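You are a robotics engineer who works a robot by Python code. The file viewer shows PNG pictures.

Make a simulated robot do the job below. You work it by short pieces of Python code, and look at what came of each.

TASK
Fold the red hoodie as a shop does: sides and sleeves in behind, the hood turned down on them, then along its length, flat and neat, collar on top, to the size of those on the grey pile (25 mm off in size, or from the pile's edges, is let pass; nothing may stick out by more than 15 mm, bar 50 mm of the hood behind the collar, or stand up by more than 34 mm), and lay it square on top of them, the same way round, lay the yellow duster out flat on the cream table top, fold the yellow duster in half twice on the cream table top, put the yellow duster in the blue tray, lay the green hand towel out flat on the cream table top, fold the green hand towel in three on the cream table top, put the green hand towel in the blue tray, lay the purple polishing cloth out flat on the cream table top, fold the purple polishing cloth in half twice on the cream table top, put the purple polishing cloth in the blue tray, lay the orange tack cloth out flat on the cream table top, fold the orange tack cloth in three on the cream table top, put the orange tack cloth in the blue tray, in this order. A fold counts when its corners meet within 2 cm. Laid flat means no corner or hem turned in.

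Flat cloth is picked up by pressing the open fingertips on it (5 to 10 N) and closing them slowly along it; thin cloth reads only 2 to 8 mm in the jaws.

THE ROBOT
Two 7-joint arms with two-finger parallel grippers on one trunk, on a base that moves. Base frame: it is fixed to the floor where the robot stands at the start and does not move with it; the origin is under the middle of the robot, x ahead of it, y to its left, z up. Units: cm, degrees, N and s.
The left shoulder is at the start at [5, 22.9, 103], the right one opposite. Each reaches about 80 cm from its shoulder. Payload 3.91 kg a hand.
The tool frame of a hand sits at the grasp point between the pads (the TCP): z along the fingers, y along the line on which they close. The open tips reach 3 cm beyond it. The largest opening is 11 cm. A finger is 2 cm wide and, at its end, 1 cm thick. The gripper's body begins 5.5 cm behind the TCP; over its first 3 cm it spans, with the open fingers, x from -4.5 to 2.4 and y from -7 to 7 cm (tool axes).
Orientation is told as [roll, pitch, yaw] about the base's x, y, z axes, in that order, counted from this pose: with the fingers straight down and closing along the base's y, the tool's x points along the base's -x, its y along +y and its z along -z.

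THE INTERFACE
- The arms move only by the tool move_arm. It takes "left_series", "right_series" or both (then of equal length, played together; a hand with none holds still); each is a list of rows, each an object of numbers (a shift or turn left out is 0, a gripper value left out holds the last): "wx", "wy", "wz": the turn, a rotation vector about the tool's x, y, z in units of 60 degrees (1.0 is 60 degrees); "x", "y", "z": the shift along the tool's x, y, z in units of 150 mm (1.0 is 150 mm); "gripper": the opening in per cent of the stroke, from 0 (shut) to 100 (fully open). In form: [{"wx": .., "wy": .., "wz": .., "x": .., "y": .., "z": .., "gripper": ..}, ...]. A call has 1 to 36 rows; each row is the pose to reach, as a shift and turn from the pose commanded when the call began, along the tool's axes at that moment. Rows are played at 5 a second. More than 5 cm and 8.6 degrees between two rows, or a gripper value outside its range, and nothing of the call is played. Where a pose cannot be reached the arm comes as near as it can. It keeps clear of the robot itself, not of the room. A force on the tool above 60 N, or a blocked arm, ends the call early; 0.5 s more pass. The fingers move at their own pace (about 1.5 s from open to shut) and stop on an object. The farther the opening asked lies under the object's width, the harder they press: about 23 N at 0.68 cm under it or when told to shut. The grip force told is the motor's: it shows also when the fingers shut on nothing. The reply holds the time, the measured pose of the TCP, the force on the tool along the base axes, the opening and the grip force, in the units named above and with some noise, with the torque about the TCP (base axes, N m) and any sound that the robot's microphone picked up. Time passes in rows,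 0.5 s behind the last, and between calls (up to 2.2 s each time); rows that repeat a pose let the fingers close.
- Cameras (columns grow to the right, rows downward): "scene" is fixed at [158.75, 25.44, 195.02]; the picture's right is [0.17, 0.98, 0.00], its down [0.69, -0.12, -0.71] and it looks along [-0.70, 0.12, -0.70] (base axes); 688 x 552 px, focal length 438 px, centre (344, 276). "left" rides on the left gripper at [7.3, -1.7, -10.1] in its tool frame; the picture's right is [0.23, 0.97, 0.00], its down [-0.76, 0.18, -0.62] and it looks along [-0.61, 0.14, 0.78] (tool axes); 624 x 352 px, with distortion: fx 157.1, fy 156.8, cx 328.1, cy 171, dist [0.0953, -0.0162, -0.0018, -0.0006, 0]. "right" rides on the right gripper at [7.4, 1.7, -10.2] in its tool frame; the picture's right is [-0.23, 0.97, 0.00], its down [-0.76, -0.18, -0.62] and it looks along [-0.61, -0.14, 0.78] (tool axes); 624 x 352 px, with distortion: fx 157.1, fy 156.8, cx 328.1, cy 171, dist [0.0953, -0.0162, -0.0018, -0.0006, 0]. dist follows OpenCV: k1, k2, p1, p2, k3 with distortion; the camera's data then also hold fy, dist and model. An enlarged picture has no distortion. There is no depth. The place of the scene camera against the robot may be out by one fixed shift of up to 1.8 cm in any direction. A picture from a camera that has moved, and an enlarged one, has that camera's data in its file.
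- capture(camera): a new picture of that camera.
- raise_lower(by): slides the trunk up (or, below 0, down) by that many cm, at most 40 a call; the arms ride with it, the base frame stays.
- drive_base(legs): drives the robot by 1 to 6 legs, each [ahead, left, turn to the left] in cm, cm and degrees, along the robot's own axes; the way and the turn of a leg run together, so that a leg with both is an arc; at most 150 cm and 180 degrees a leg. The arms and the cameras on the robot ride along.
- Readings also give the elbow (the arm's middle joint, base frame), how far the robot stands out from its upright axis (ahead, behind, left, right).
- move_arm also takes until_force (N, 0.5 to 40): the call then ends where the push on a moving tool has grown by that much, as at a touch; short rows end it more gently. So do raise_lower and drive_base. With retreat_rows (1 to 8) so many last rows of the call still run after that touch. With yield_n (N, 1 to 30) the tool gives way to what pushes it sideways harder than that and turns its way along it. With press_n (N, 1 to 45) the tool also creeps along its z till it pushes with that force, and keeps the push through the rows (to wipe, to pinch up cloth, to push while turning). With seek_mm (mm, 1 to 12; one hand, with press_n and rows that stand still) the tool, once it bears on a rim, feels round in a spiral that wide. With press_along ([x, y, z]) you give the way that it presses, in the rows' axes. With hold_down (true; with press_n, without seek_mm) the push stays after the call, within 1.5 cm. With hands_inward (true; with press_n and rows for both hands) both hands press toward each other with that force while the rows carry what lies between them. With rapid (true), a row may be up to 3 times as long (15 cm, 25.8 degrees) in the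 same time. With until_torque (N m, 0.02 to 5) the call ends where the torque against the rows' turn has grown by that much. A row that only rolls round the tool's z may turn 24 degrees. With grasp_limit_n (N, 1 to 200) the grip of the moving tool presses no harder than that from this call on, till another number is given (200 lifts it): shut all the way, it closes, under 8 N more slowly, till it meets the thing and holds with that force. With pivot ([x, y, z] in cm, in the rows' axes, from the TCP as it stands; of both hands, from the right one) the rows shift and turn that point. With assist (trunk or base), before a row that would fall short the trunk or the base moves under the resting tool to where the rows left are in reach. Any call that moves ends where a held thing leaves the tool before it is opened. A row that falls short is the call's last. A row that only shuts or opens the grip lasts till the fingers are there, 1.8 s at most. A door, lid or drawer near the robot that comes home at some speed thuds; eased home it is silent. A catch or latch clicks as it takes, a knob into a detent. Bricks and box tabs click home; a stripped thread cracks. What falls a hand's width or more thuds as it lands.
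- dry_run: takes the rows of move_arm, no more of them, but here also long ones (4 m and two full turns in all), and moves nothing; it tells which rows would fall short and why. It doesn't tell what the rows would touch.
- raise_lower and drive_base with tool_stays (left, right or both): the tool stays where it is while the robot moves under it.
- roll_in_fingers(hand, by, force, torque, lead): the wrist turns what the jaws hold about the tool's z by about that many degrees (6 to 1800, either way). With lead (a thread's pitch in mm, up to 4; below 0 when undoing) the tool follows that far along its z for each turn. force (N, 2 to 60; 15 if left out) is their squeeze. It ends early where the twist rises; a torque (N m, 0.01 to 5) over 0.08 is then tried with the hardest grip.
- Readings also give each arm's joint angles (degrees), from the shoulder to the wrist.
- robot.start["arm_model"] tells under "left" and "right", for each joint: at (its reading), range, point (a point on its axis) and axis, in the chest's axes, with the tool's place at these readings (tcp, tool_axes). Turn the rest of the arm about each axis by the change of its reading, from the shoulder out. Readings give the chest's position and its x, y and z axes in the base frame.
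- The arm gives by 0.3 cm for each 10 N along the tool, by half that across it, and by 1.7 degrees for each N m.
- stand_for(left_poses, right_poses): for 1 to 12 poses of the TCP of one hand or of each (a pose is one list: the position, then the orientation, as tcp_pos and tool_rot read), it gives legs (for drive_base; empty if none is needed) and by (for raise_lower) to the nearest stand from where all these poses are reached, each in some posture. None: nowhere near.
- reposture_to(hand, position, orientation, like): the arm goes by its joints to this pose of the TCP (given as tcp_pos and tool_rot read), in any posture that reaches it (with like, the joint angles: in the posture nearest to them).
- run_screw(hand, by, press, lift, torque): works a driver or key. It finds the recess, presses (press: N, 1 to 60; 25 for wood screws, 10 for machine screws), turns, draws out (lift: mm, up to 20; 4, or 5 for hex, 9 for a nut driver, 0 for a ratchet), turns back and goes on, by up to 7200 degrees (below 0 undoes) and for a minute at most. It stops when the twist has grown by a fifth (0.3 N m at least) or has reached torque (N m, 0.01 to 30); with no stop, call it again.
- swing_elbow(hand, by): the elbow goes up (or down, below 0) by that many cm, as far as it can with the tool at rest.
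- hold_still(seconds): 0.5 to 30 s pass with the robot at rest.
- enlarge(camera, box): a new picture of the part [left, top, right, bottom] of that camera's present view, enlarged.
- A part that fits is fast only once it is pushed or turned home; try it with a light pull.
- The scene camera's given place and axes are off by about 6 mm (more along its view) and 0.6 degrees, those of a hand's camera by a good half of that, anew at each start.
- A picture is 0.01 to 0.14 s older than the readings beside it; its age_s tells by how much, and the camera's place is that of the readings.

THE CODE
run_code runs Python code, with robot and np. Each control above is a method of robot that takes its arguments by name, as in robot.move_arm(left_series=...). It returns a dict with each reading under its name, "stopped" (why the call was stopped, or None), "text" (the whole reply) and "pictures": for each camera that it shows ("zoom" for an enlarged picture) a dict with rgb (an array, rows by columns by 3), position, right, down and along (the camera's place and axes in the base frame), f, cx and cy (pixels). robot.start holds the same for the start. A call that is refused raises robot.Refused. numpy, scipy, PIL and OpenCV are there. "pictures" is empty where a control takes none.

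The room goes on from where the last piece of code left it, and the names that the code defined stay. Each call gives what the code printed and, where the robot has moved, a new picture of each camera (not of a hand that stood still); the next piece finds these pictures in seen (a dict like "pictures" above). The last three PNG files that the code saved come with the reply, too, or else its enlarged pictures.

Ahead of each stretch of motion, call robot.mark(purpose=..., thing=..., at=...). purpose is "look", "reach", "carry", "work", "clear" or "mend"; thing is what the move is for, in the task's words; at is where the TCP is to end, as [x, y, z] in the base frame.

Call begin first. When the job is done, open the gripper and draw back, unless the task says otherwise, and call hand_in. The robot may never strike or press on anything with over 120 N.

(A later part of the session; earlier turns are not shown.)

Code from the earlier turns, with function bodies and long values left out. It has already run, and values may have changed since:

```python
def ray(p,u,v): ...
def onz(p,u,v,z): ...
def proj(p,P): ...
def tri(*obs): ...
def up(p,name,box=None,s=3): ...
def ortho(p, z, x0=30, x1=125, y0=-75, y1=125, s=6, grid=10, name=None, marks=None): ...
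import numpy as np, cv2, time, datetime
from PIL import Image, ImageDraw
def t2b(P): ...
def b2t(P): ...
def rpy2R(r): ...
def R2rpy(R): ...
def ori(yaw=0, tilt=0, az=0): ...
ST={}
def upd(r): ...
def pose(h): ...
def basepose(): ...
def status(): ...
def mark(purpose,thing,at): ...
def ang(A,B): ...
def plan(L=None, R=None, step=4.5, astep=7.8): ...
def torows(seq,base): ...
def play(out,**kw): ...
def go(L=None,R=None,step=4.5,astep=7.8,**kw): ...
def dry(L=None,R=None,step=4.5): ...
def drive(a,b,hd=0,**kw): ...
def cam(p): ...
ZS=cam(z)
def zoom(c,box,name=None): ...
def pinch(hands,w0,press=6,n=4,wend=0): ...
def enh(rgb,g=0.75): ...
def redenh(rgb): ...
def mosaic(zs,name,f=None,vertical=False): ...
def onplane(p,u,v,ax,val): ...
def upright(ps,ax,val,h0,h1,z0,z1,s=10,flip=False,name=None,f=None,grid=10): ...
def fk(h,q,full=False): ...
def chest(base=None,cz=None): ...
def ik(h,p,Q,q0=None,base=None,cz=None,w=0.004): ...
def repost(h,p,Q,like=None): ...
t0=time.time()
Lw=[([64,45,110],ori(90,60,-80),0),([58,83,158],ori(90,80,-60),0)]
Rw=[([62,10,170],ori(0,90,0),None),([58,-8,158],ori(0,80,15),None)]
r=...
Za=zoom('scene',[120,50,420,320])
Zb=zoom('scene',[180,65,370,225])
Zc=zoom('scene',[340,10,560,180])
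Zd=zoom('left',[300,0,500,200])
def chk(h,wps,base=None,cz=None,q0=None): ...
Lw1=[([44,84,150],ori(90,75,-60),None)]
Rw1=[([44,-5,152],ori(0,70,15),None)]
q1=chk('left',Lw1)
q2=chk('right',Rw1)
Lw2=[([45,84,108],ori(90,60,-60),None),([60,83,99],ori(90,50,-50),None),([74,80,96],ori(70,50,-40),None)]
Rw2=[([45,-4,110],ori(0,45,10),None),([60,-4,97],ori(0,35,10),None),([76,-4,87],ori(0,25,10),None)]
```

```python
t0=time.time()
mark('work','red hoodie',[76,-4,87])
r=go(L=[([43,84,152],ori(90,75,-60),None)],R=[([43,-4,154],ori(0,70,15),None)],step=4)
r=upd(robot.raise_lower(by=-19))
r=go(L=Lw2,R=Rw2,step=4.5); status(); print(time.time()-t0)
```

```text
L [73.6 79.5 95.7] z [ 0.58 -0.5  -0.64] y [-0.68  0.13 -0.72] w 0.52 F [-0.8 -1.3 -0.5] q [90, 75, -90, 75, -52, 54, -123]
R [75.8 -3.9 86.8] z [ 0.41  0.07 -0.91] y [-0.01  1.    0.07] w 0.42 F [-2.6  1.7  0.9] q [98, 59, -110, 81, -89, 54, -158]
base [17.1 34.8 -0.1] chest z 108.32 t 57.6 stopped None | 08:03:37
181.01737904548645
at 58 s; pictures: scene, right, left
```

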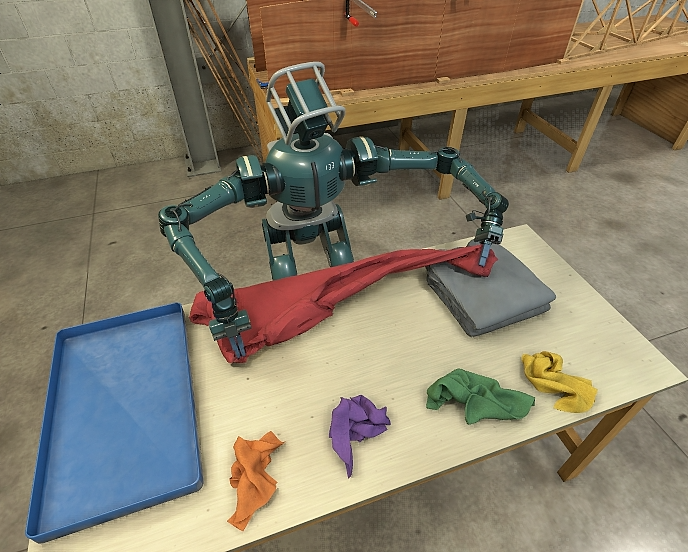

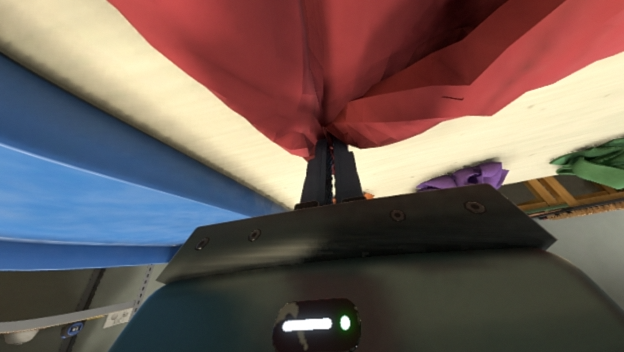

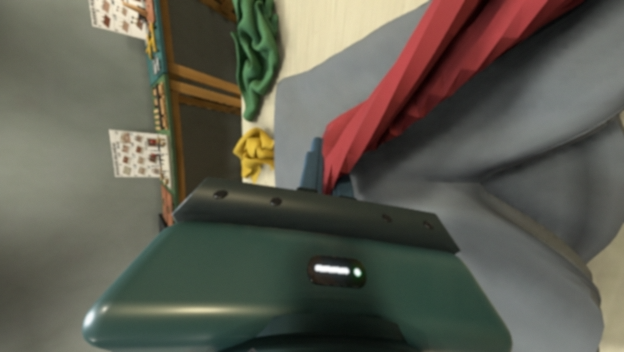

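```python
t0=time.time()
Lw=[([99,76,92],ori(50,50,-15),None)];Rw=[([93,-4,85.5],ori(10,35,10),None)]
b=np.array([26,34.8,0]);chk('left',Lw,b);chk('right',Rw,b)
```

```text
l [99 76 92] [  88   43  -95   43  -66   37 -141] err 0.0 elbow [ 55.  78. 107.]
r [93. -4. 86.] [  91   50 -107   66  -90   40 -169] err 1.4 elbow [ 53. -10. 108.]
at 58 s; pictures: none, as the robot has not moved
```

```python
t0=time.time()
mark('work','red hoodie',[92,-4,85.5])
r=drive(26,34.8,0); print(r['stopped'],ST['stands out'])
Lw=[([99,72,92],ori(50,50,-15),None)];Rw=[([92,-4,85.5],ori(-12,33,5),None)]
r=go(L=Lw,R=Rw,step=4); status(); print(time.time()-t0)
```

```text
None [60.8, 29.5, 60.0, 54.9]
L [98.9 71.9 91.8] z [ 0.74 -0.2  -0.64] y [-0.45  0.56 -0.7 ] w 0.52 F [-0.5 -0.8  0. ] q [88, 44, -95, 51, -76, 34, -129]
R [92.1 -3.9 85.7] z [ 0.54  0.05 -0.84] y [0.16 0.97 0.16] w 0.37 F [-3.   0.4 -0.1] q [91, 48, -107, 64, -89, 44, -150]
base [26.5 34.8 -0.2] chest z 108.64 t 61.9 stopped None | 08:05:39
94.83516645431519
at 62 s; pictures: scene, right, left
```

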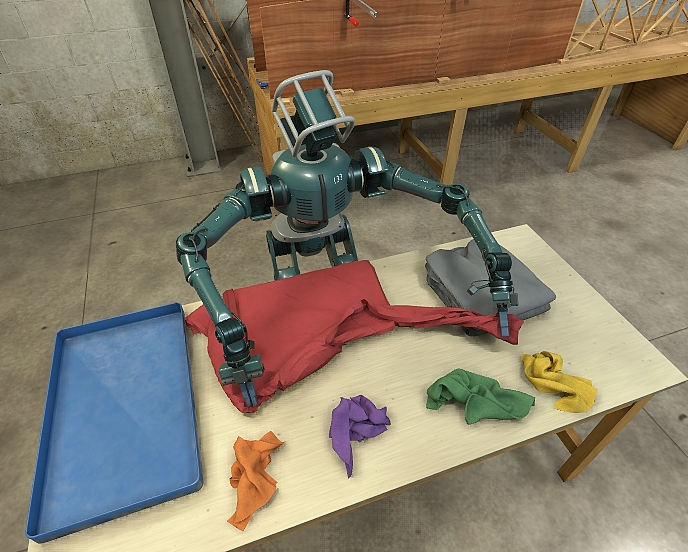

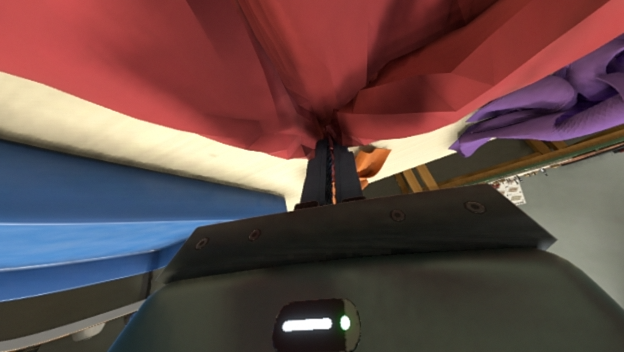

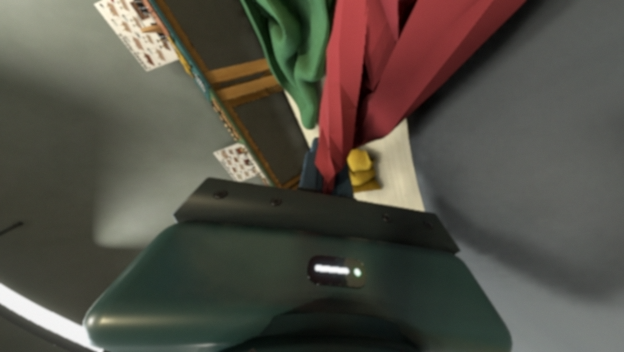

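```python
def topview(ps,z,a0,a1,b0,b1,s=10,name=None,f=None,grid=10,marks=None,lines=None):
    xs=a1-(np.arange(int((a1-a0)*s))+.5)/s; ys=b1-(np.arange(int((b1-b0)*s))+.5)/s
    Y,X=np.meshgrid(ys,xs);P=np.stack([X,Y,np.full_like(X,z)],-1)
    out=np.zeros(X.shape+(3,),np.uint8)
    for p in ps:
        uv=proj(p,P).astype(np.float32); hh,ww=p['rgb'].shape[:2]
        m=(uv[...,0]>0)&(uv[...,0]<ww-1)&(uv[...,1]>0)&(uv[...,1]<hh-1)
        im=cv2.remap(p['rgb'],uv[...,0],uv[...,1],cv2.INTER_CUBIC); out[m]=im[m]
    if f: out=f(out)
    raw=out.copy()
    I=Image.fromarray(out);d=ImageDraw.Draw(I,'RGBA')
    if grid:
        ga=list(range(int(np.ceil(a0/grid)*grid),int(a1)+1,grid));gb=list(range(int(np.ceil(b0/grid)*grid),int(b1)+1,grid))
        for x in ga: d.text((2,(a1-x)*s-5),str(x),fill=(0,0,255))
        for y in gb: d.text(((b1-y)*s-5,2),str(y),fill=(0,0,255))
        for x in ga:
            for y in gb:
                u,v=(b1-y)*s,(a1-x)*s; d.line([(u-3,v),(u+3,v)],fill=(0,0,255,160)); d.line([(u,v-3),(u,v+3)],fill=(0,0,255,160))
    for m in marks or []:
        u,v=(b1-m[1])*s,(a1-m[0])*s; d.ellipse([u-3,v-3,u+3,v+3],outline=(0,255,255),width=2)
    for ln in lines or []:
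        d.line([((b1-m[1])*s,(a1-m[0])*s) for m in ln],fill=(0,255,255,200))
    if name: I.save(name)
    return raw
Za=zoom('scene',[175,245,415,425]); Zb=zoom('scene',[310,270,450,375],'b.png')
topview([cam(seen['scene']),Za,Zb],81.5,42,105,-22,85,s=11,name='a.png',f=lambda x:enh(x,.85))
```

```text
at 64 s; pictures: b.png, a.png
```

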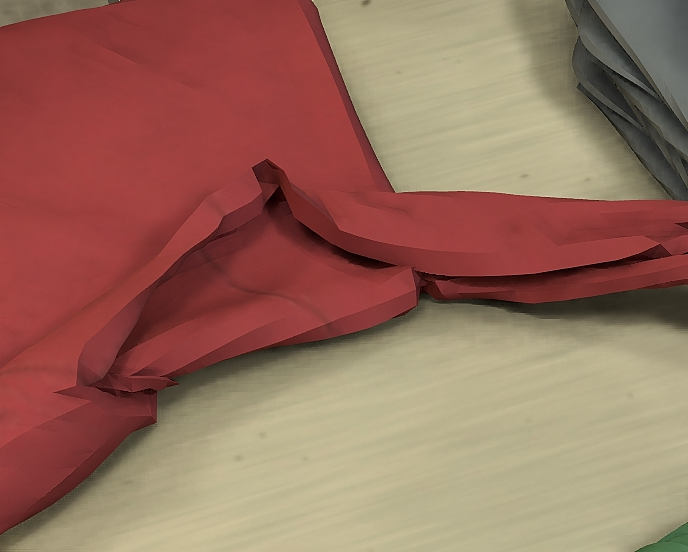

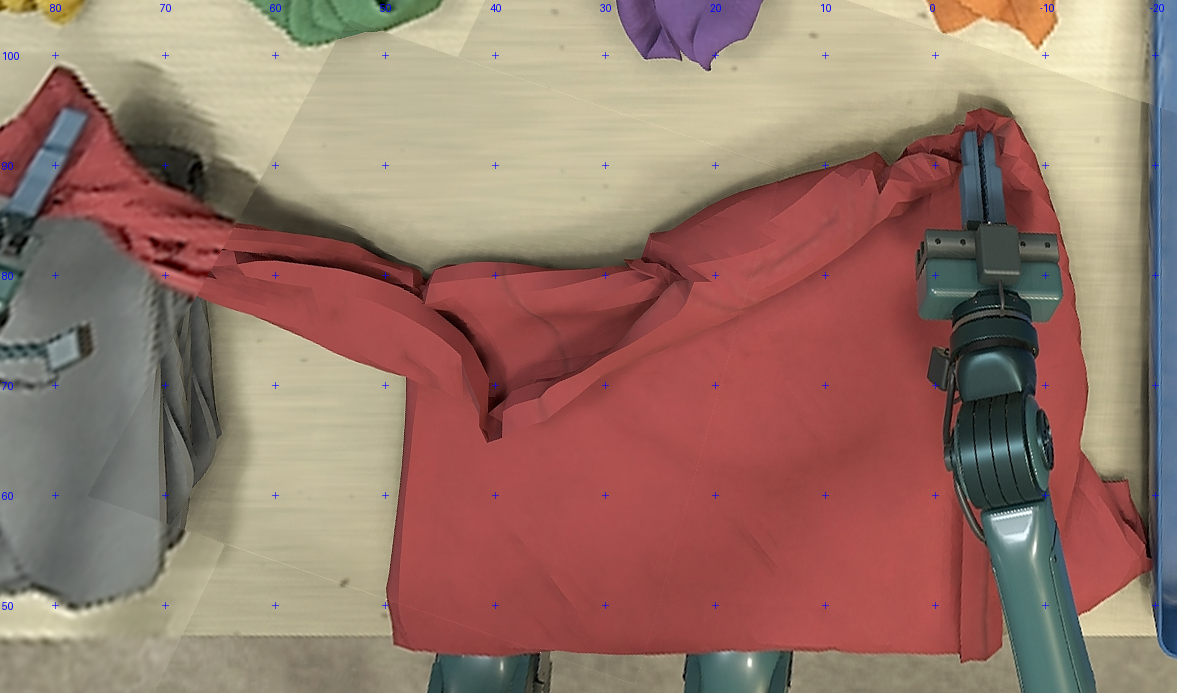

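```python
t0=time.time()
Lw=[([94,65,91],ori(55,45,-15),None),([93,64.5,91.5],None,5,3),([80,52,102],ori(85,30,0),5),([63,36,96],ori(105,30,20),5)]
chk('left',[w for w in Lw if w[1] is not None])
mark('reach','red hoodie shoulder',[63,36,96])
r=go(L=Lw); status(); print(time.time()-t0)
```

```text
l [94 65 91] [  92   49 -100   76 -100   38  -91] err 0.0 elbow [ 54.  80. 109.]
l [ 80  52 102] [ 112   43 -100  105 -100   77  -31] err 0.0 elbow [ 54.  77. 117.]
l [63 36 96] [ 113   10 -100  121  -97   92   34] err 0.0 elbow [ 60.  61. 120.]
L [63.  36.1 95.8] z [ 0.47  0.18 -0.86] y [-0.84 -0.21 -0.5 ] w 4.97 F [-1.2  0.3 -0.5] q [116, 10, -103, 120, -95, 89, 34]
R [92.1 -3.9 85.7] z [ 0.54  0.05 -0.84] y [0.16 0.97 0.16] w 0.37 F [-1.6  0.7 -0.1] q [92, 48, -107, 64, -89, 44, -150]
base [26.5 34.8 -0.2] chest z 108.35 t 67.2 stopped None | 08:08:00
62.787312030792236
at 67 s; pictures: scene, left
```

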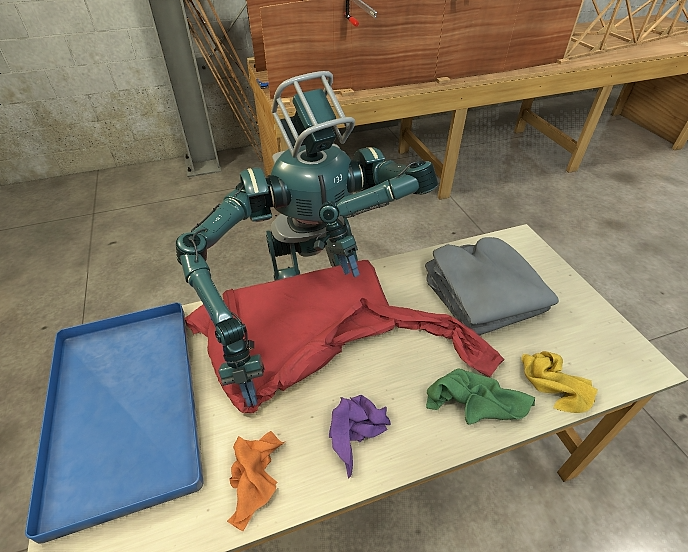

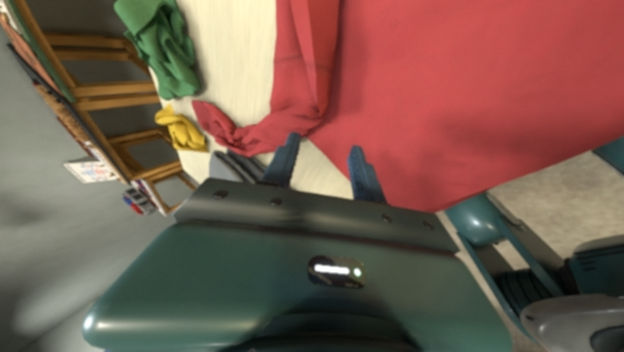

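```python
ZS2=zoom('scene',[410,225,570,345])
mosaic([ZS,ZS2],'a.png')
Zb=zoom('scene',[310,270,450,375],'b.png'); L4=cam(seen['left']); Zc=zoom('left',[220,0,440,160],'c.png')
```

```text
at 67 s; pictures: a.png, b.png, c.png
```

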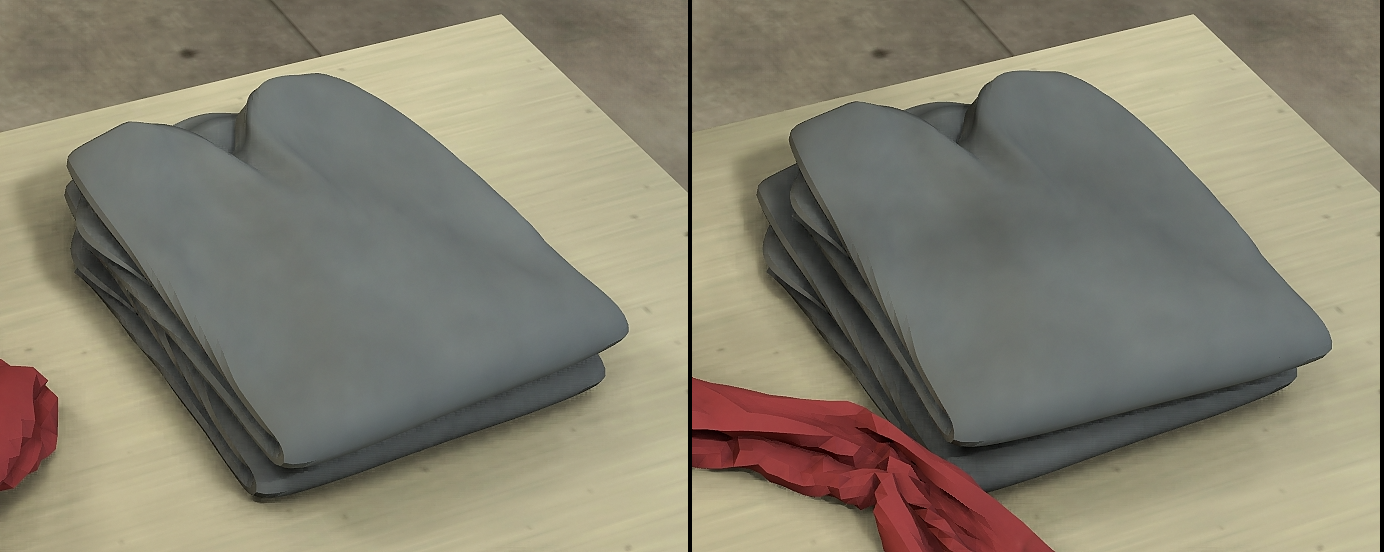

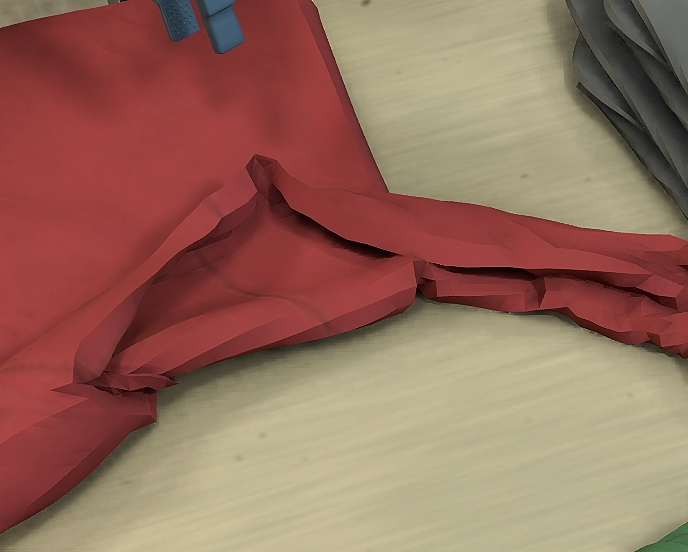

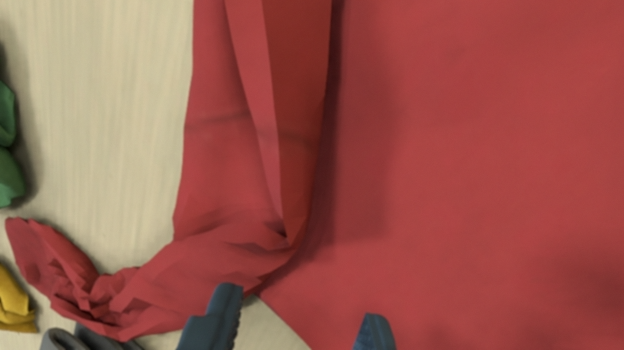

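```python
print('kink',tri((Zb,255,157),(Zc,291,245)))
for a in [(203,198),(196,210),(190,222),(190,250)]:
    print(a,tri((Zb,*a),(Zc,277,135)))
print('seam fold',tri((Zb,330,328),(Zc,188,124)))
print(onz(Zc,320,140,82),onz(Zc,330,20,82),onz(Zc,262,10,85))
```

```text
kink (array([68.88176615, 38.14195114, 86.82029234]), [0.04, 0.04])
(203, 198) (array([71.6384478 , 33.56222332, 87.36565299]), [0.22, 0.22])
(196, 210) (array([71.90708157, 33.34581262, 86.80467892]), [0.61, 0.61])
(190, 222) (array([72.19327157, 33.16536154, 86.22855839]), [0.98, 0.98])
(190, 250) (array([73.07626651, 33.27548522, 84.61311503]), [1.42, 1.42])
seam fold (array([81.14088358, 38.76298907, 82.47707655]), [0.14, 0.14])
[72.00915215 34.40229349 82.        ] [74.12228954 29.66551448 82.        ] [75.961493   30.59579372 85.        ]
at 67 s; pictures: none, as the robot has not moved
```

```python
t0=time.time()
Lw=[([71,33.9,93],ori(127,5,37),6),([72.2,33.9,86.8],ori(127,0,0),6,3),(None,None,0,1)]
chk('left',Lw[:2])
mark('reach','red hoodie shoulder',[72.2,33.9,86.8])
r=go(L=Lw); status(); print(time.time()-t0)
```

```text
l [71. 34. 93.] [103  11 -99  92 -82  85  26] err 0.0 elbow [ 62.  62. 115.]
l [72. 34. 87.] [  96   12 -102   87  -84   80   22] err 0.0 elbow [ 62.  62. 111.]
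L [72.2 33.8 87.3] z [-0.01 -0.   -1.  ] y [-0.8  -0.6   0.01] w 0.45 F [-0.1  0.2  0.2] q [96, 11, -102, 85, -82, 80, 20]
R [92.1 -3.9 85.7] z [ 0.54  0.05 -0.84] y [0.16 0.97 0.16] w 0.37 F [-2.9  0.3 -0.2] q [92, 48, -107, 64, -89, 44, -150]
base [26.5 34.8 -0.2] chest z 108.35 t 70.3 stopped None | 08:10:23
49.936426877975464
at 71 s; pictures: scene, left
```

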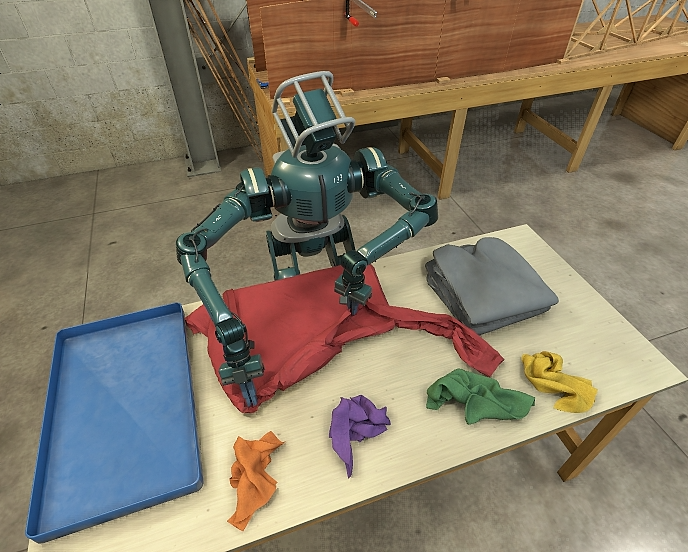

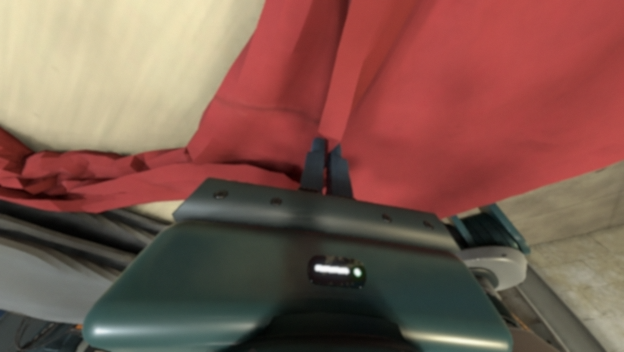

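```python
t0=time.time()
mark('work','red hoodie',[68,45,156])
r=upd(robot.raise_lower(by=18))
Lw=[([74,42,128],ori(100,25,0),None),([68,46,156],ori(90,55,0),None)]
Rw=[([80,0,128],ori(-20,40,0),None),([68,1,156],ori(-30,60,0),None)]
chk('left',Lw);chk('right',Rw)
r=go(L=Lw,R=Rw,step=4.5); status(); print(time.time()-t0)
```

```text
l [ 74  42 128] [121  27 -93 100 -85  89  -7] err 0.0 elbow [ 56.  70. 141.]
l [ 68  46 156] [148  28 -82  87 -88  99 -31] err 0.0 elbow [ 47.  70. 150.]
r [ 80   0 128] [ 121   66  -98  102  -97   75 -123] err 0.0 elbow [ 44. -16. 133.]
r [ 68   1 156] [ 148   59  -83   92  -91   95 -117] err 0.0 elbow [ 41. -14. 142.]
L [ 67.7  46.  156.1] z [ 0.82  0.01 -0.57] y [-0.57  0.   -0.82] w 0.45 F [-0.5 -2.7 -2. ] q [146, 28, -81, 87, -90, 100, -31]
R [ 68.1   1.  155.8] z [ 0.86 -0.   -0.5 ] y [0.25 0.87 0.43] w 0.41 F [-0.2  1.7 -2.9] q [149, 58, -86, 92, -90, 94, -117]
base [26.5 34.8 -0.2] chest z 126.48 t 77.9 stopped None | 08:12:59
121.28801655769348
at 78 s; pictures: scene, right, left
```

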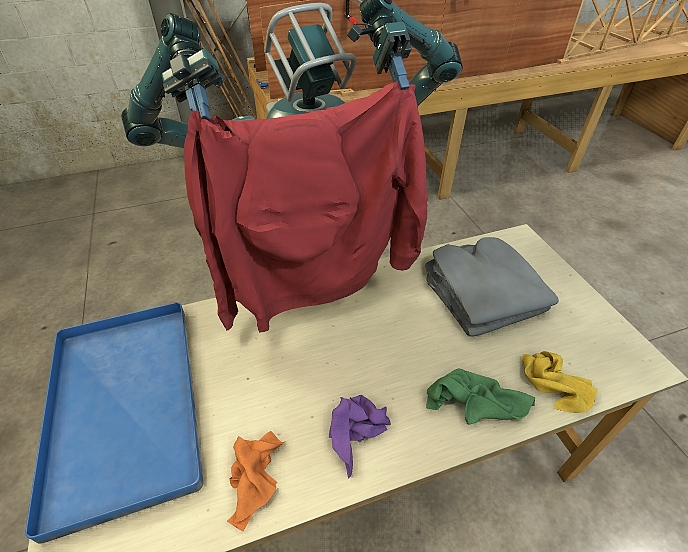

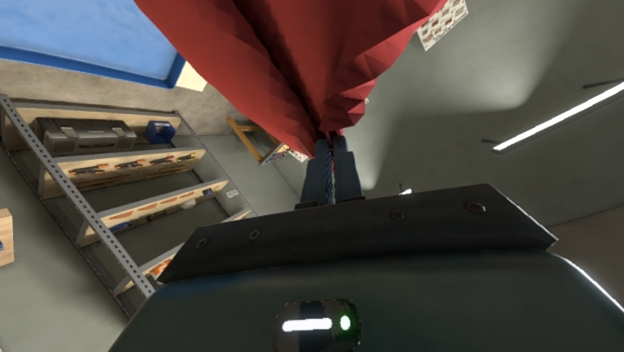

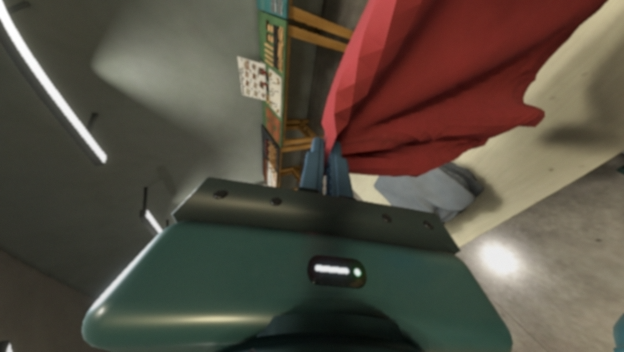

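```python
Za=zoom('scene',[160,70,460,340])
upright([Za],0,71,-15,62,78,162,s=10,name='a.png',f=lambda x:enh(x,.75))
Image.fromarray(enh(Za['rgb'],.75)).save('b.png')
```

```text
at 81 s; pictures: a.png, b.png
```

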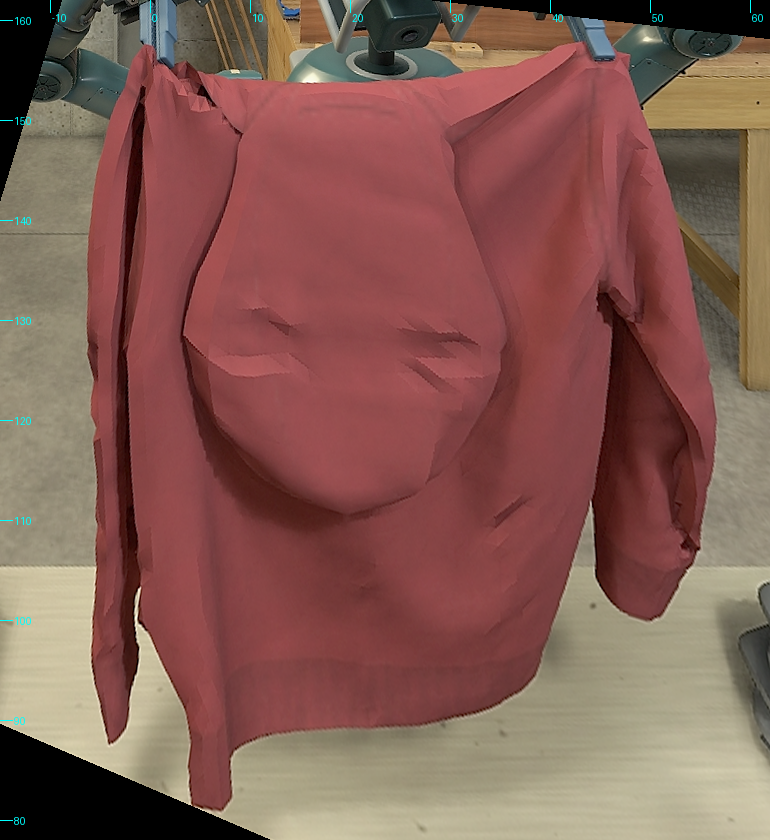

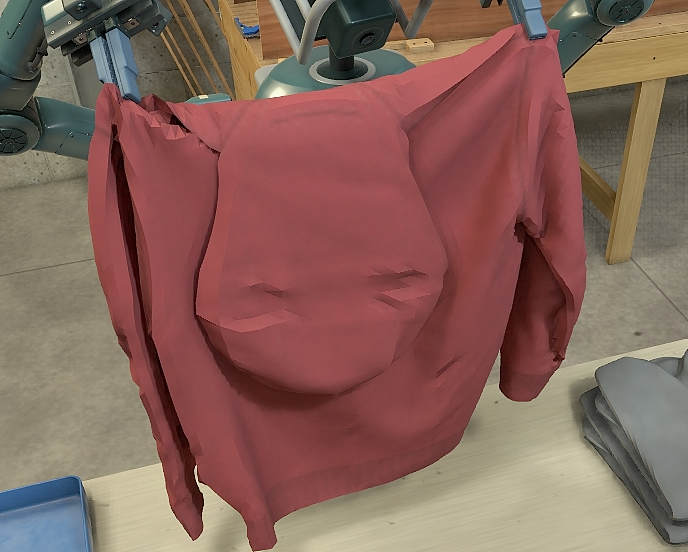

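```python
def drive(a,b,hd=0,**kw):
    c=basepose(); d=np.array([a,b])-c[:2]; dh=(hd-c[2]+180)%360-180
    tm=np.radians(c[2]+dh/2); k=np.sinc(np.radians(dh/2)/np.pi)
    leg=[float((d[0]*np.cos(tm)+d[1]*np.sin(tm))/k),float((-d[0]*np.sin(tm)+d[1]*np.cos(tm))/k),float(dh)]
    r=upd(robot.drive_base(legs=[leg],**kw))
    if r['stopped']: print('DRIVE STOPPED',r['stopped'])
    return r
def tip(p,Q,g=None,n=None,d=2.5): return (np.asarray(p,float)-d*Q[:,2],Q,g,n)
B1=np.array([22,32,-80.]);B2=np.array([22,66,-80.])
aL,aR=96.5,50.3
Ls=[tip([aL,-12,154],ori(0,65,-40)),tip([aL,-13,141],ori(0,55,-40)),tip([aL,12,116],ori(0,35,-35))]
Rs=[tip([aR,-12,156],ori(-100,60,-65)),tip([aR,-13,143],ori(-100,50,-65)),tip([aR,12,118],ori(-100,30,-50))]
ql=chk('left',Ls,B1);qr=chk('right',Rs,B1)
Le=[tip([aL,12,116],ori(0,55,-42)),tip([aL,30,98],ori(0,45,-35)),tip([aL,46,83],ori(0,35,-25))]
Re=[tip([aR,12,118],ori(-100,40,-55)),tip([aR,30,99],ori(-100,30,-55)),tip([aR,47,83],ori(-100,25,-40))]
print()
for cz in(126,112):
    chk('left',Le,B2,cz,ql);chk('right',Re,B2,cz,qr)
```

```text
l [ 95. -11. 155.] [ 140   46 -104   32 -113   68 -123] err 0.0 elbow [ 69.  20. 144.]
l [ 95. -12. 142.] [ 133   59 -107   52 -112   71 -111] err 0.0 elbow [ 73.  22. 138.]
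l [ 95.  13. 118.] [ 127  111 -100   98 -117   85 -117] err 0.0 elbow [ 74.  43. 121.]
r [ 49. -10. 157.] [148 -20 -90  37 -84  77 -96] err 1.6 elbow [ 15.  10. 151.]
r [ 49. -11. 145.] [139 -17 -94  52 -83  76 -86] err 0.0 elbow [ 15.   6. 148.]
r [ 49.  13. 120.] [134 -20 -90  99 -82  67 -36] err 2.0 elbow [ 16.   5. 146.]

l [ 95.  13. 117.] [  98   59 -100   55 -123   47  -89] err 0.0 elbow [ 74.  52. 128.]
l [ 95.  31. 100.] [  86   84 -110   83 -135   41  -72] err 0.0 elbow [ 77.  65. 125.]
l [95. 47. 85.] [  70   88 -123   81 -145   25  -54] err 0.0 elbow [ 76.  68. 124.]
r [ 49.  13. 120.] [ 113  -12 -107   62  -91   56  -80] err 0.0 elbow [ 13.  31. 137.]
r [ 50.  31. 101.] [  99  -20 -113   84 -111   61  -45] err 0.0 elbow [ 18.  31. 130.]
r [49. 48. 85.] [  43  -20 -104   81 -157   79  -50] err 0.0 elbow [ 16.  40. 105.]
l [ 95.  13. 117.] [ 112   52  -96   43 -116   59 -106] err 0.0 elbow [ 72.  50. 119.]
l [ 95.  31. 100.] [ 105   89 -103   88 -124   61  -92] err 0.0 elbow [ 77.  68. 112.]
l [95. 47. 85.] [  97  107 -115   97 -127   50  -93] err 0.0 elbow [ 74.  77. 110.]
r [ 49.  13. 120.] [121 -16 -95  43 -83  70 -97] err 0.0 elbow [ 15.  34. 127.]
r [ 50.  31. 101.] [ 118  -16 -103   85  -92   66  -55] err 0.0 elbow [ 16.  33. 125.]
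r [49. 48. 85.] [  51  -20  -90   99 -149   97  -52] err 1.6 elbow [17. 37. 94.]
at 81 s; pictures: none, as the robot has not moved
```

```python
B1=np.array([22,32,-74.]);B2=np.array([22,66,-74.])
Ls=[tip([aL,-12,154],ori(0,68,-40)),tip([aL,-13,141],ori(0,58,-40)),tip([aL,12,116],ori(0,50,-40))]
Rs=[tip([aR,-12,156],ori(-100,62,-45)),tip([aR,-13,143],ori(-100,55,-40)),tip([aR,12,118],ori(-100,42,-25))]
ql=chk('left',Ls,B1);qr=chk('right',Rs,B1)
Le=[Ls[-1],tip([aL,30,98],ori(0,45,-35)),tip([aL,46,83],ori(0,35,-25))]
Re=[Rs[-1],tip([aR,30,99],ori(-100,38,-25)),tip([aR,47,83],ori(-100,35,-25))]
print()
for cz in(126,118):
    chk('left',Le,B2,cz,ql);chk('right',Re,B2,cz,qr)
```

```text
l [ 95. -11. 155.] [ 134   39 -102   29 -111   63 -121] err 0.0 elbow [ 68.  21. 144.]
l [ 95. -12. 142.] [ 128   51 -105   50 -111   66 -109] err 0.0 elbow [ 72.  24. 139.]
l [ 95.  13. 118.] [ 121  111 -105  106 -122   63 -108] err 0.0 elbow [ 72.  49. 121.]
r [ 49. -10. 157.] [140  -5 -82  52 -88  71 -85] err 0.0 elbow [ 11.   3. 150.]
r [ 49. -12. 144.] [130   4 -86  75 -91  65 -72] err 0.0 elbow [  8.  -2. 147.]
r [ 49.  13. 120.] [ 120  -11  -89  114 -109   67  -17] err 0.0 elbow [ 16.  -2. 141.]

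l [ 95.  13. 118.] [  97   42  -99   37 -112   49 -101] err 0.0 elbow [ 71.  50. 129.]
l [ 95.  31. 100.] [  84   74 -106   79 -134   42  -73] err 0.0 elbow [ 77.  66. 124.]
l [95. 47. 85.] [  67   80 -115   78 -140   29  -62] err 0.0 elbow [ 76.  70. 122.]
r [ 49.  13. 120.] [ 99   7 -88  71 -95  55 -86] err 0.0 elbow [  8.  25. 131.]
r [ 49.  31. 101.] [  78    3  -97   99 -134   61  -47] err 0.0 elbow [ 10.  26. 120.]
r [49. 48. 85.] [  54  -12 -114   92 -161   67  -28] err 0.0 elbow [ 16.  34. 108.]
l [ 95.  13. 118.] [ 104   38  -96   28 -109   55 -111] err 0.0 elbow [ 69.  48. 124.]
l [ 95.  31. 100.] [  94   77 -104   83 -127   52  -84] err 0.0 elbow [ 77.  67. 118.]
l [95. 47. 85.] [  83   90 -116   89 -131   39  -79] err 0.0 elbow [ 76.  75. 117.]
r [ 49.  13. 120.] [104   5 -81  65 -91  64 -91] err 0.0 elbow [  9.  26. 126.]
r [ 49.  31. 101.] [  87    4  -91  102 -124   66  -49] err 0.0 elbow [ 10.  25. 116.]
r [49. 48. 85.] [  66  -14 -110  102 -150   74  -25] err 0.0 elbow [ 18.  32. 105.]
at 81 s; pictures: none, as the robot has not moved
```

```python
t0=time.time()
mark('carry','red hoodie',[aL,-12,157])
r=drive(21.5,32,-74); status()
Ls[0]=tip([aL,-11,156],ori(0,68,-40)); Rs[0]=tip([aR,-11,157.5],ori(-100,62,-45))
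pl,pr=pose('left')[0],pose('right')[0]
mid=lambda p,w:((p+w[0])/2+[0,0,2],None)
r=go(L=[Ls[0]],R=[Rs[0]],step=3.5); status(); print(time.time()-t0)
```

```text
DRIVE STOPPED stopped in leg 1: the robot was blocked (the scanner: something stands in the base's way); the commanded pose is now the measured one
L [ 68.3  30.6 155.9] z [ 0.78 -0.26 -0.57] y [-0.54  0.18 -0.82] w 0.45 F [-0.8 -1.3 -2.3] q [146, 28, -81, 87, -90, 100, -31]
R [ 54.1 -12.1 156.1] z [ 0.82 -0.27 -0.51] y [0.51 0.74 0.44] w 0.41 F [ 0.1  1.7 -2.6] q [149, 58, -86, 91, -90, 94, -117]
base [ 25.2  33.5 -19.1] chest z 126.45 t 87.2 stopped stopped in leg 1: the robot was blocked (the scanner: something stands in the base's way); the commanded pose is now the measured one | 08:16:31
L [ 82.8   8.4 156.4] z [ 0.79 -0.44 -0.44] y [-0.11  0.59 -0.8 ] w 0.42 F [ 0.   0.2 -3.1] q [132, -19, -81, 9, -101, 68, -95]
R [ 50.9 -10.5 157.6] z [ 0.73 -0.49 -0.47] y [0.67 0.42 0.61] w 0.41 F [ 0.7  1.4 -2.7] q [154, 54, -87, 96, -98, 104, -89]
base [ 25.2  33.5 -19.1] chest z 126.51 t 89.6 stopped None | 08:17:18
139.0208101272583
at 90 s; pictures: scene, right, left
```

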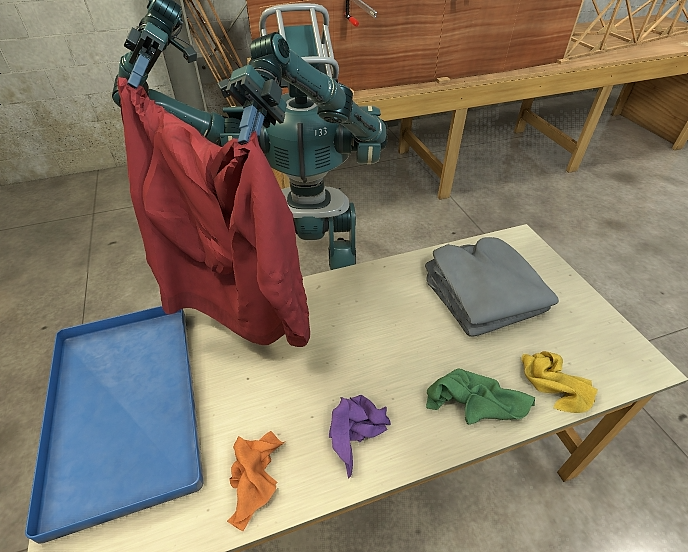

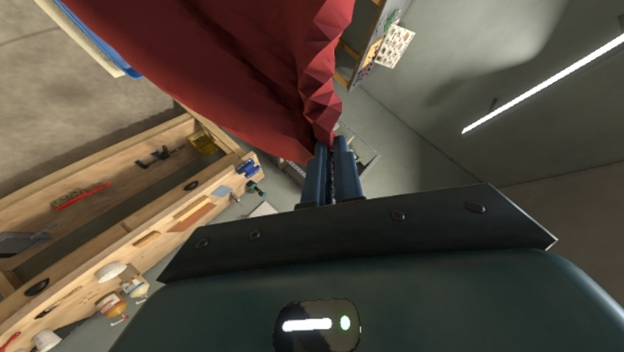

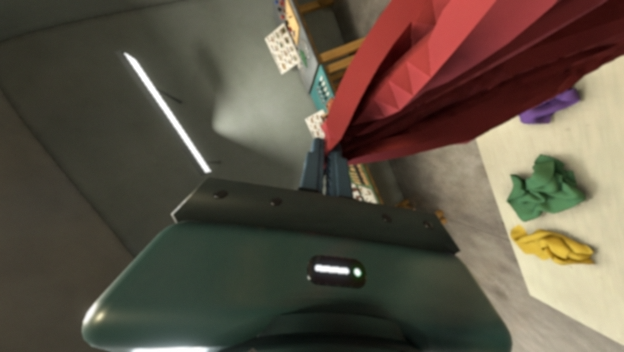

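```python
class Stop(Exception): pass
def legs(path):
    c=basepose();out=[]
    for a,b,hd in path:
        d=np.array([a,b])-c[:2]; dh=(hd-c[2]+180)%360-180
        tm=np.radians(c[2]+dh/2); k=np.sinc(np.radians(dh/2)/np.pi)
        out.append([float((d[0]*np.cos(tm)+d[1]*np.sin(tm))/k),float((-d[0]*np.sin(tm)+d[1]*np.cos(tm))/k),float(dh)]); c=np.array([a,b,hd])
    return out
def drive(*path,**kw):
    r=upd(robot.drive_base(legs=legs(path),**kw))
    if r['stopped']: status(); raise Stop(r['stopped'])
    return r
pl,Ql=pose('left')
for b in ([22,28,-25],[19,26,-32],[19,29,-55],[21,32,-74]):
    chk('left',[(pl,Ql)],np.array(b,float));chk('right',[pose('right')],np.array(b,float))
```

```text
l [ 83.   8. 156.] [ 131    8  -85   45 -105   73  -82] err 0.0 elbow [ 59.  39. 147.]
r [ 51. -10. 158.] [150  42 -86  93 -96  99 -82] err 0.0 elbow [ 20. -17. 148.]
l [ 83.   8. 156.] [ 131   21  -87   53 -107   75  -82] err 0.0 elbow [ 59.  39. 146.]
r [ 51. -10. 158.] [145  30 -85  85 -97  92 -81] err 0.0 elbow [ 17. -16. 149.]
l [ 83.   8. 156.] [ 139   47  -90   73 -116   89  -77] err 0.0 elbow [ 67.  38. 144.]
r [ 51. -10. 158.] [138   9 -80  64 -93  76 -94] err 0.0 elbow [ 13.  -7. 150.]
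l [ 83.   8. 156.] [ 148   63  -87   85 -128  107  -80] err 0.0 elbow [ 73.  33. 140.]
r [ 51. -10. 158.] [ 135  -10  -74   42  -87   68 -111] err 0.0 elbow [ 13.   3. 148.]
at 90 s; pictures: none, as the robot has not moved
```

```python
t0=time.time()
mark('mend','red hoodie',[aL,-11,157])
r=drive([19.5,27.5,-25],[19.5,29,-55],[21,31,-74],tool_stays='both'); status(); print(time.time()-t0)
```

```text
L [ 82.9   8.4 156.5] z [ 0.78 -0.44 -0.44] y [-0.11  0.6  -0.8 ] w 0.42 F [-0.4 -0.  -1.3] q [155, 64, -97, 85, -123, 105, -79]
R [ 51.1 -10.3 157.4] z [ 0.74 -0.49 -0.47] y [0.67 0.41 0.62] w 0.41 F [ 1.1  0.2 -3.3] q [136, -10, -73, 45, -88, 69, -108]
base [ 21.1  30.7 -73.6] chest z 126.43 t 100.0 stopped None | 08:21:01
187.50758504867554
at 100 s; pictures: scene
```

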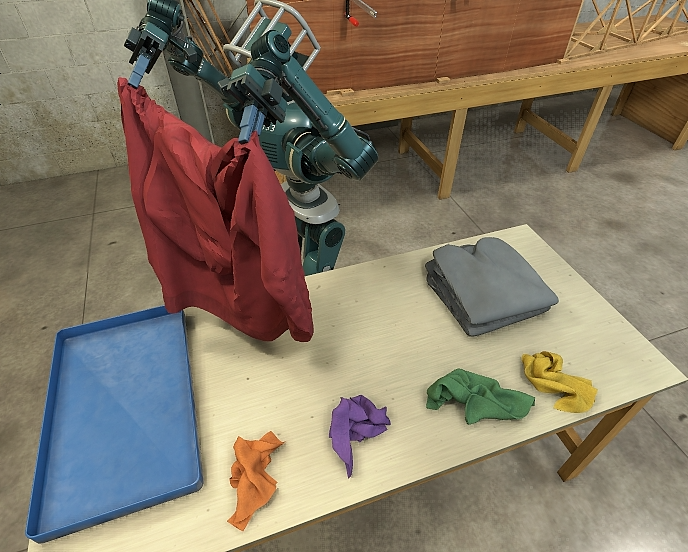

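```python
t0=time.time()
aL,aR=96.5,49.8
Ls[0]=tip([aL,-11,156],ori(0,68,-40)); Rs[0]=tip([aR,-11,157],ori(-100,62,-45))
chk('left',Ls[:1]);chk('right',Rs[:1])
mark('carry','red hoodie',[aL,-11,157])
r=go(L=[Ls[0]],R=[Rs[0]],step=3); status(); print(time.time()-t0)
```

```text
l [ 95. -10. 157.] [ 134   36  -93   22 -115   65 -129] err 0.0 elbow [ 66.  19. 145.]
r [ 48.  -9. 158.] [140  -7 -77  51 -91  75 -84] err 0.0 elbow [ 11.   3. 150.]
L [ 94.4  -9.5 156.9] z [ 0.71 -0.6  -0.38] y [ 0.31  0.74 -0.59] w 0.42 F [-4.  -0.2 -2.5] q [134, 35, -94, 19, -113, 64, -130]
R [ 48.3  -9.5 158.2] z [ 0.63 -0.62 -0.47] y [0.68 0.14 0.72] w 0.41 F [ 3.4  0.1 -2.8] q [140, -8, -77, 50, -91, 75, -86]
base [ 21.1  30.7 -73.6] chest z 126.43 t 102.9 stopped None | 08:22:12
54.508827209472656
at 103 s; pictures: scene, right, left
```

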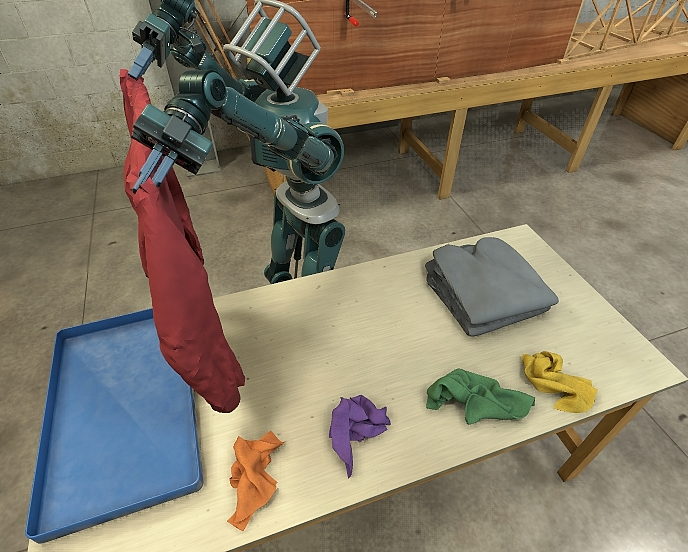

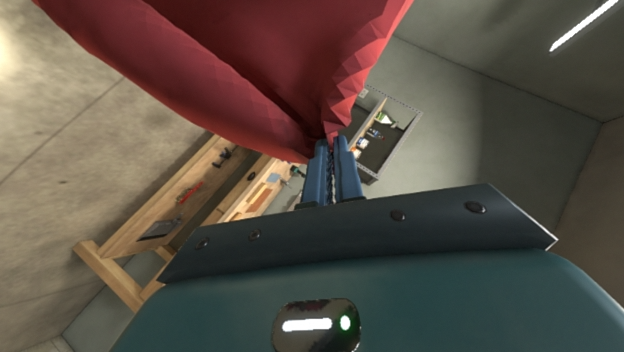

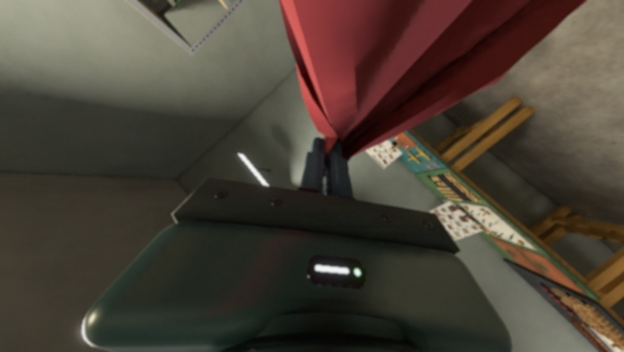

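```python
t0=time.time()
r=upd(robot.hold_still(seconds=1.5))
mark('work','red hoodie',[aL,12,120])
Lw=[tip([aL,-12,149],ori(0,64,-40)),tip([aL,-8,142],ori(0,60,-40),None,3),tip([aL,12,120],ori(0,50,-40))]
Rw=[tip([aR,-12,150],ori(-100,60,-43)),tip([aR,-8,143],ori(-100,55,-40),None,3),tip([aR,12,121],ori(-100,42,-25))]
r=go(L=Lw,R=Rw,step=3.2); status(); print(time.time()-t0)
```

```text
L [ 95.4  12.9 121.4] z [ 0.6  -0.49 -0.64] y [ 0.18  0.85 -0.49] w 0.42 F [-4.   0.2 -0.2] q [129, 108, -104, 102, -120, 69, -114]
R [ 48.4  11.6 124.5] z [ 0.61 -0.3  -0.73] y [ 0.75 -0.07  0.66] w 0.41 F [ 4.1 -0.2 -3.2] q [125, -10, -85, 110, -102, 67, -21]
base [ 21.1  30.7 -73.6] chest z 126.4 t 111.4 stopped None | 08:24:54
137.09552216529846
at 112 s; pictures: scene, right, left
```

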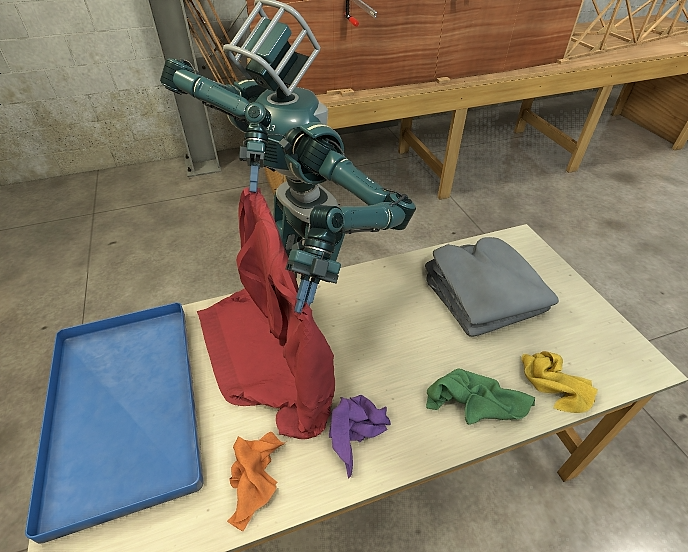

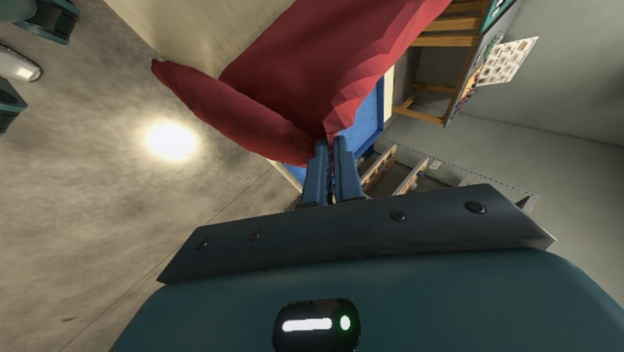

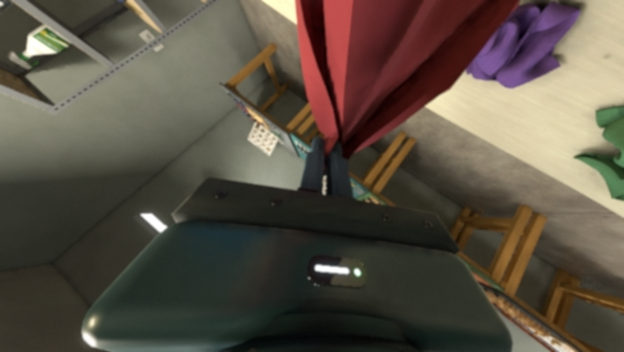

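```python
Za=zoom('scene',[170,255,400,450])
topview([Za],81,40,112,-22,35,s=10,name='a.png',f=lambda x:enh(x,.8))
```

```text
at 114 s; pictures: a.png
```

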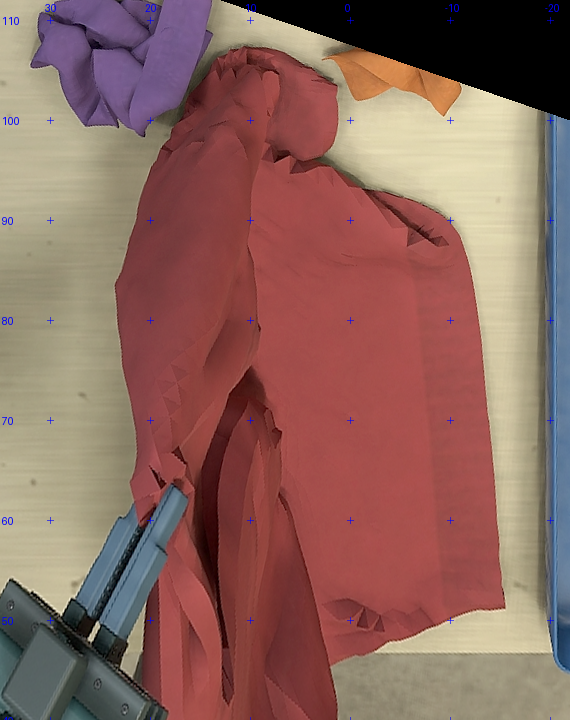

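```python
t0=time.time()
B2=np.array([21.3,68,-74.])
Lw=[tip([aL,32,102],ori(0,45,-35)),tip([aL,47,88],ori(0,38,-30)),tip([aL,53,83],ori(0,35,-25))]
Rw=[tip([aR,32,103],ori(-100,38,-25)),tip([aR,47.5,88],ori(-100,35,-25)),tip([aR,53.5,83],ori(-100,38,-25))]
chk('left',[pose('left')]+Lw,B2);chk('right',[pose('right')]+Rw,B2)
```

```text
l [ 95.  13. 121.] [  97   28  -92    8 -106   48 -120] err 0.6 elbow [ 65.  46. 130.]
l [ 95.  33. 104.] [  84   76 -100   79 -130   46  -81] err 0.0 elbow [ 76.  69. 125.]
l [95. 48. 90.] [  70   86 -111   83 -140   30  -67] err 0.0 elbow [ 75.  75. 124.]
l [95. 54. 85.] [  63   85 -115   80 -146   24  -58] err 0.0 elbow [ 75.  75. 124.]
r [ 48.  12. 124.] [101   4 -84  60 -91  59 -95] err 0.0 elbow [  9.  28. 132.]
r [ 48.  33. 105.] [  81    3  -94  100 -130   64  -48] err 0.0 elbow [ 10.  27. 122.]
r [49. 48. 90.] [  61  -11 -110   97 -155   70  -29] err 0.0 elbow [ 16.  34. 111.]
r [48. 54. 85.] [  58  -20 -123   92 -161   68  -14] err 0.7 elbow [ 19.  37. 110.]
at 114 s; pictures: none, as the robot has not moved
```

```python
t0=time.time()
B2=np.array([21.3,70,-74.])
L0=[tip([aL,17,116],ori(0,55,-42))];R0_=[tip([aR,16.5,118],ori(-100,42,-15))]
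chk('left',L0);chk('right',R0_);chk('left',L0,B2)
Rw=[tip([aR,32,103],ori(-100,40,-15)),tip([aR,47.5,88],ori(-100,38,-15)),tip([aR,53.5,83],ori(-100,40,-12))]
chk('right',R0_+Rw,B2)
```

```text
l [ 95.  18. 117.] [ 129  123 -104  108 -119   61 -121] err 0.0 elbow [ 67.  51. 116.]
r [ 48.  17. 120.] [ 121  -15  -86  115 -109   64  -10] err 0.0 elbow [ 17.  -2. 142.]
l [ 95.  18. 117.] [  97   49 -102   47 -118   43  -92] err 0.0 elbow [ 72.  57. 129.]
r [ 48.  17. 120.] [ 95   7 -84  68 -89  56 -92] err 0.0 elbow [  7.  29. 130.]
r [ 48.  32. 105.] [  79    8  -91   98 -125   56  -56] err 0.0 elbow [  7.  29. 120.]
r [48. 48. 90.] [  56   -3 -104   99 -157   62  -36] err 0.0 elbow [ 11.  36. 109.]
r [48. 54. 85.] [  70  -20 -130   94 -161   52    0] err 0.4 elbow [ 20.  37. 115.]
at 114 s; pictures: none, as the robot has not moved
```

```python
t0=time.time()
mark('work','red hoodie',[aL,53,85])
r=go(L=L0,R=R0_,step=3.5)
r=drive([21.2,71,-73],tool_stays='both')
r=go(L=Lw,R=Rw,step=3.5); status(); print(time.time()-t0)
```

```text
L [95.1 53.2 85.2] z [ 0.52 -0.25 -0.82] y [ 0.08  0.97 -0.25] w 0.44 F [-3.7 -1.5  0.4] q [76, 88, -130, 81, -151, 21, -53]
R [48.1 51.8 87.1] z [ 0.62 -0.15 -0.77] y [ 0.76 -0.12  0.64] w 0.37 F [ 2.8 -0.1 -0.2] q [61, -18, -123, 97, -163, 63, -10]
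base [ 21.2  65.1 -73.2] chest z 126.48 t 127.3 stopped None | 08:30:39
243.5526328086853
at 128 s; pictures: scene, right, left
```

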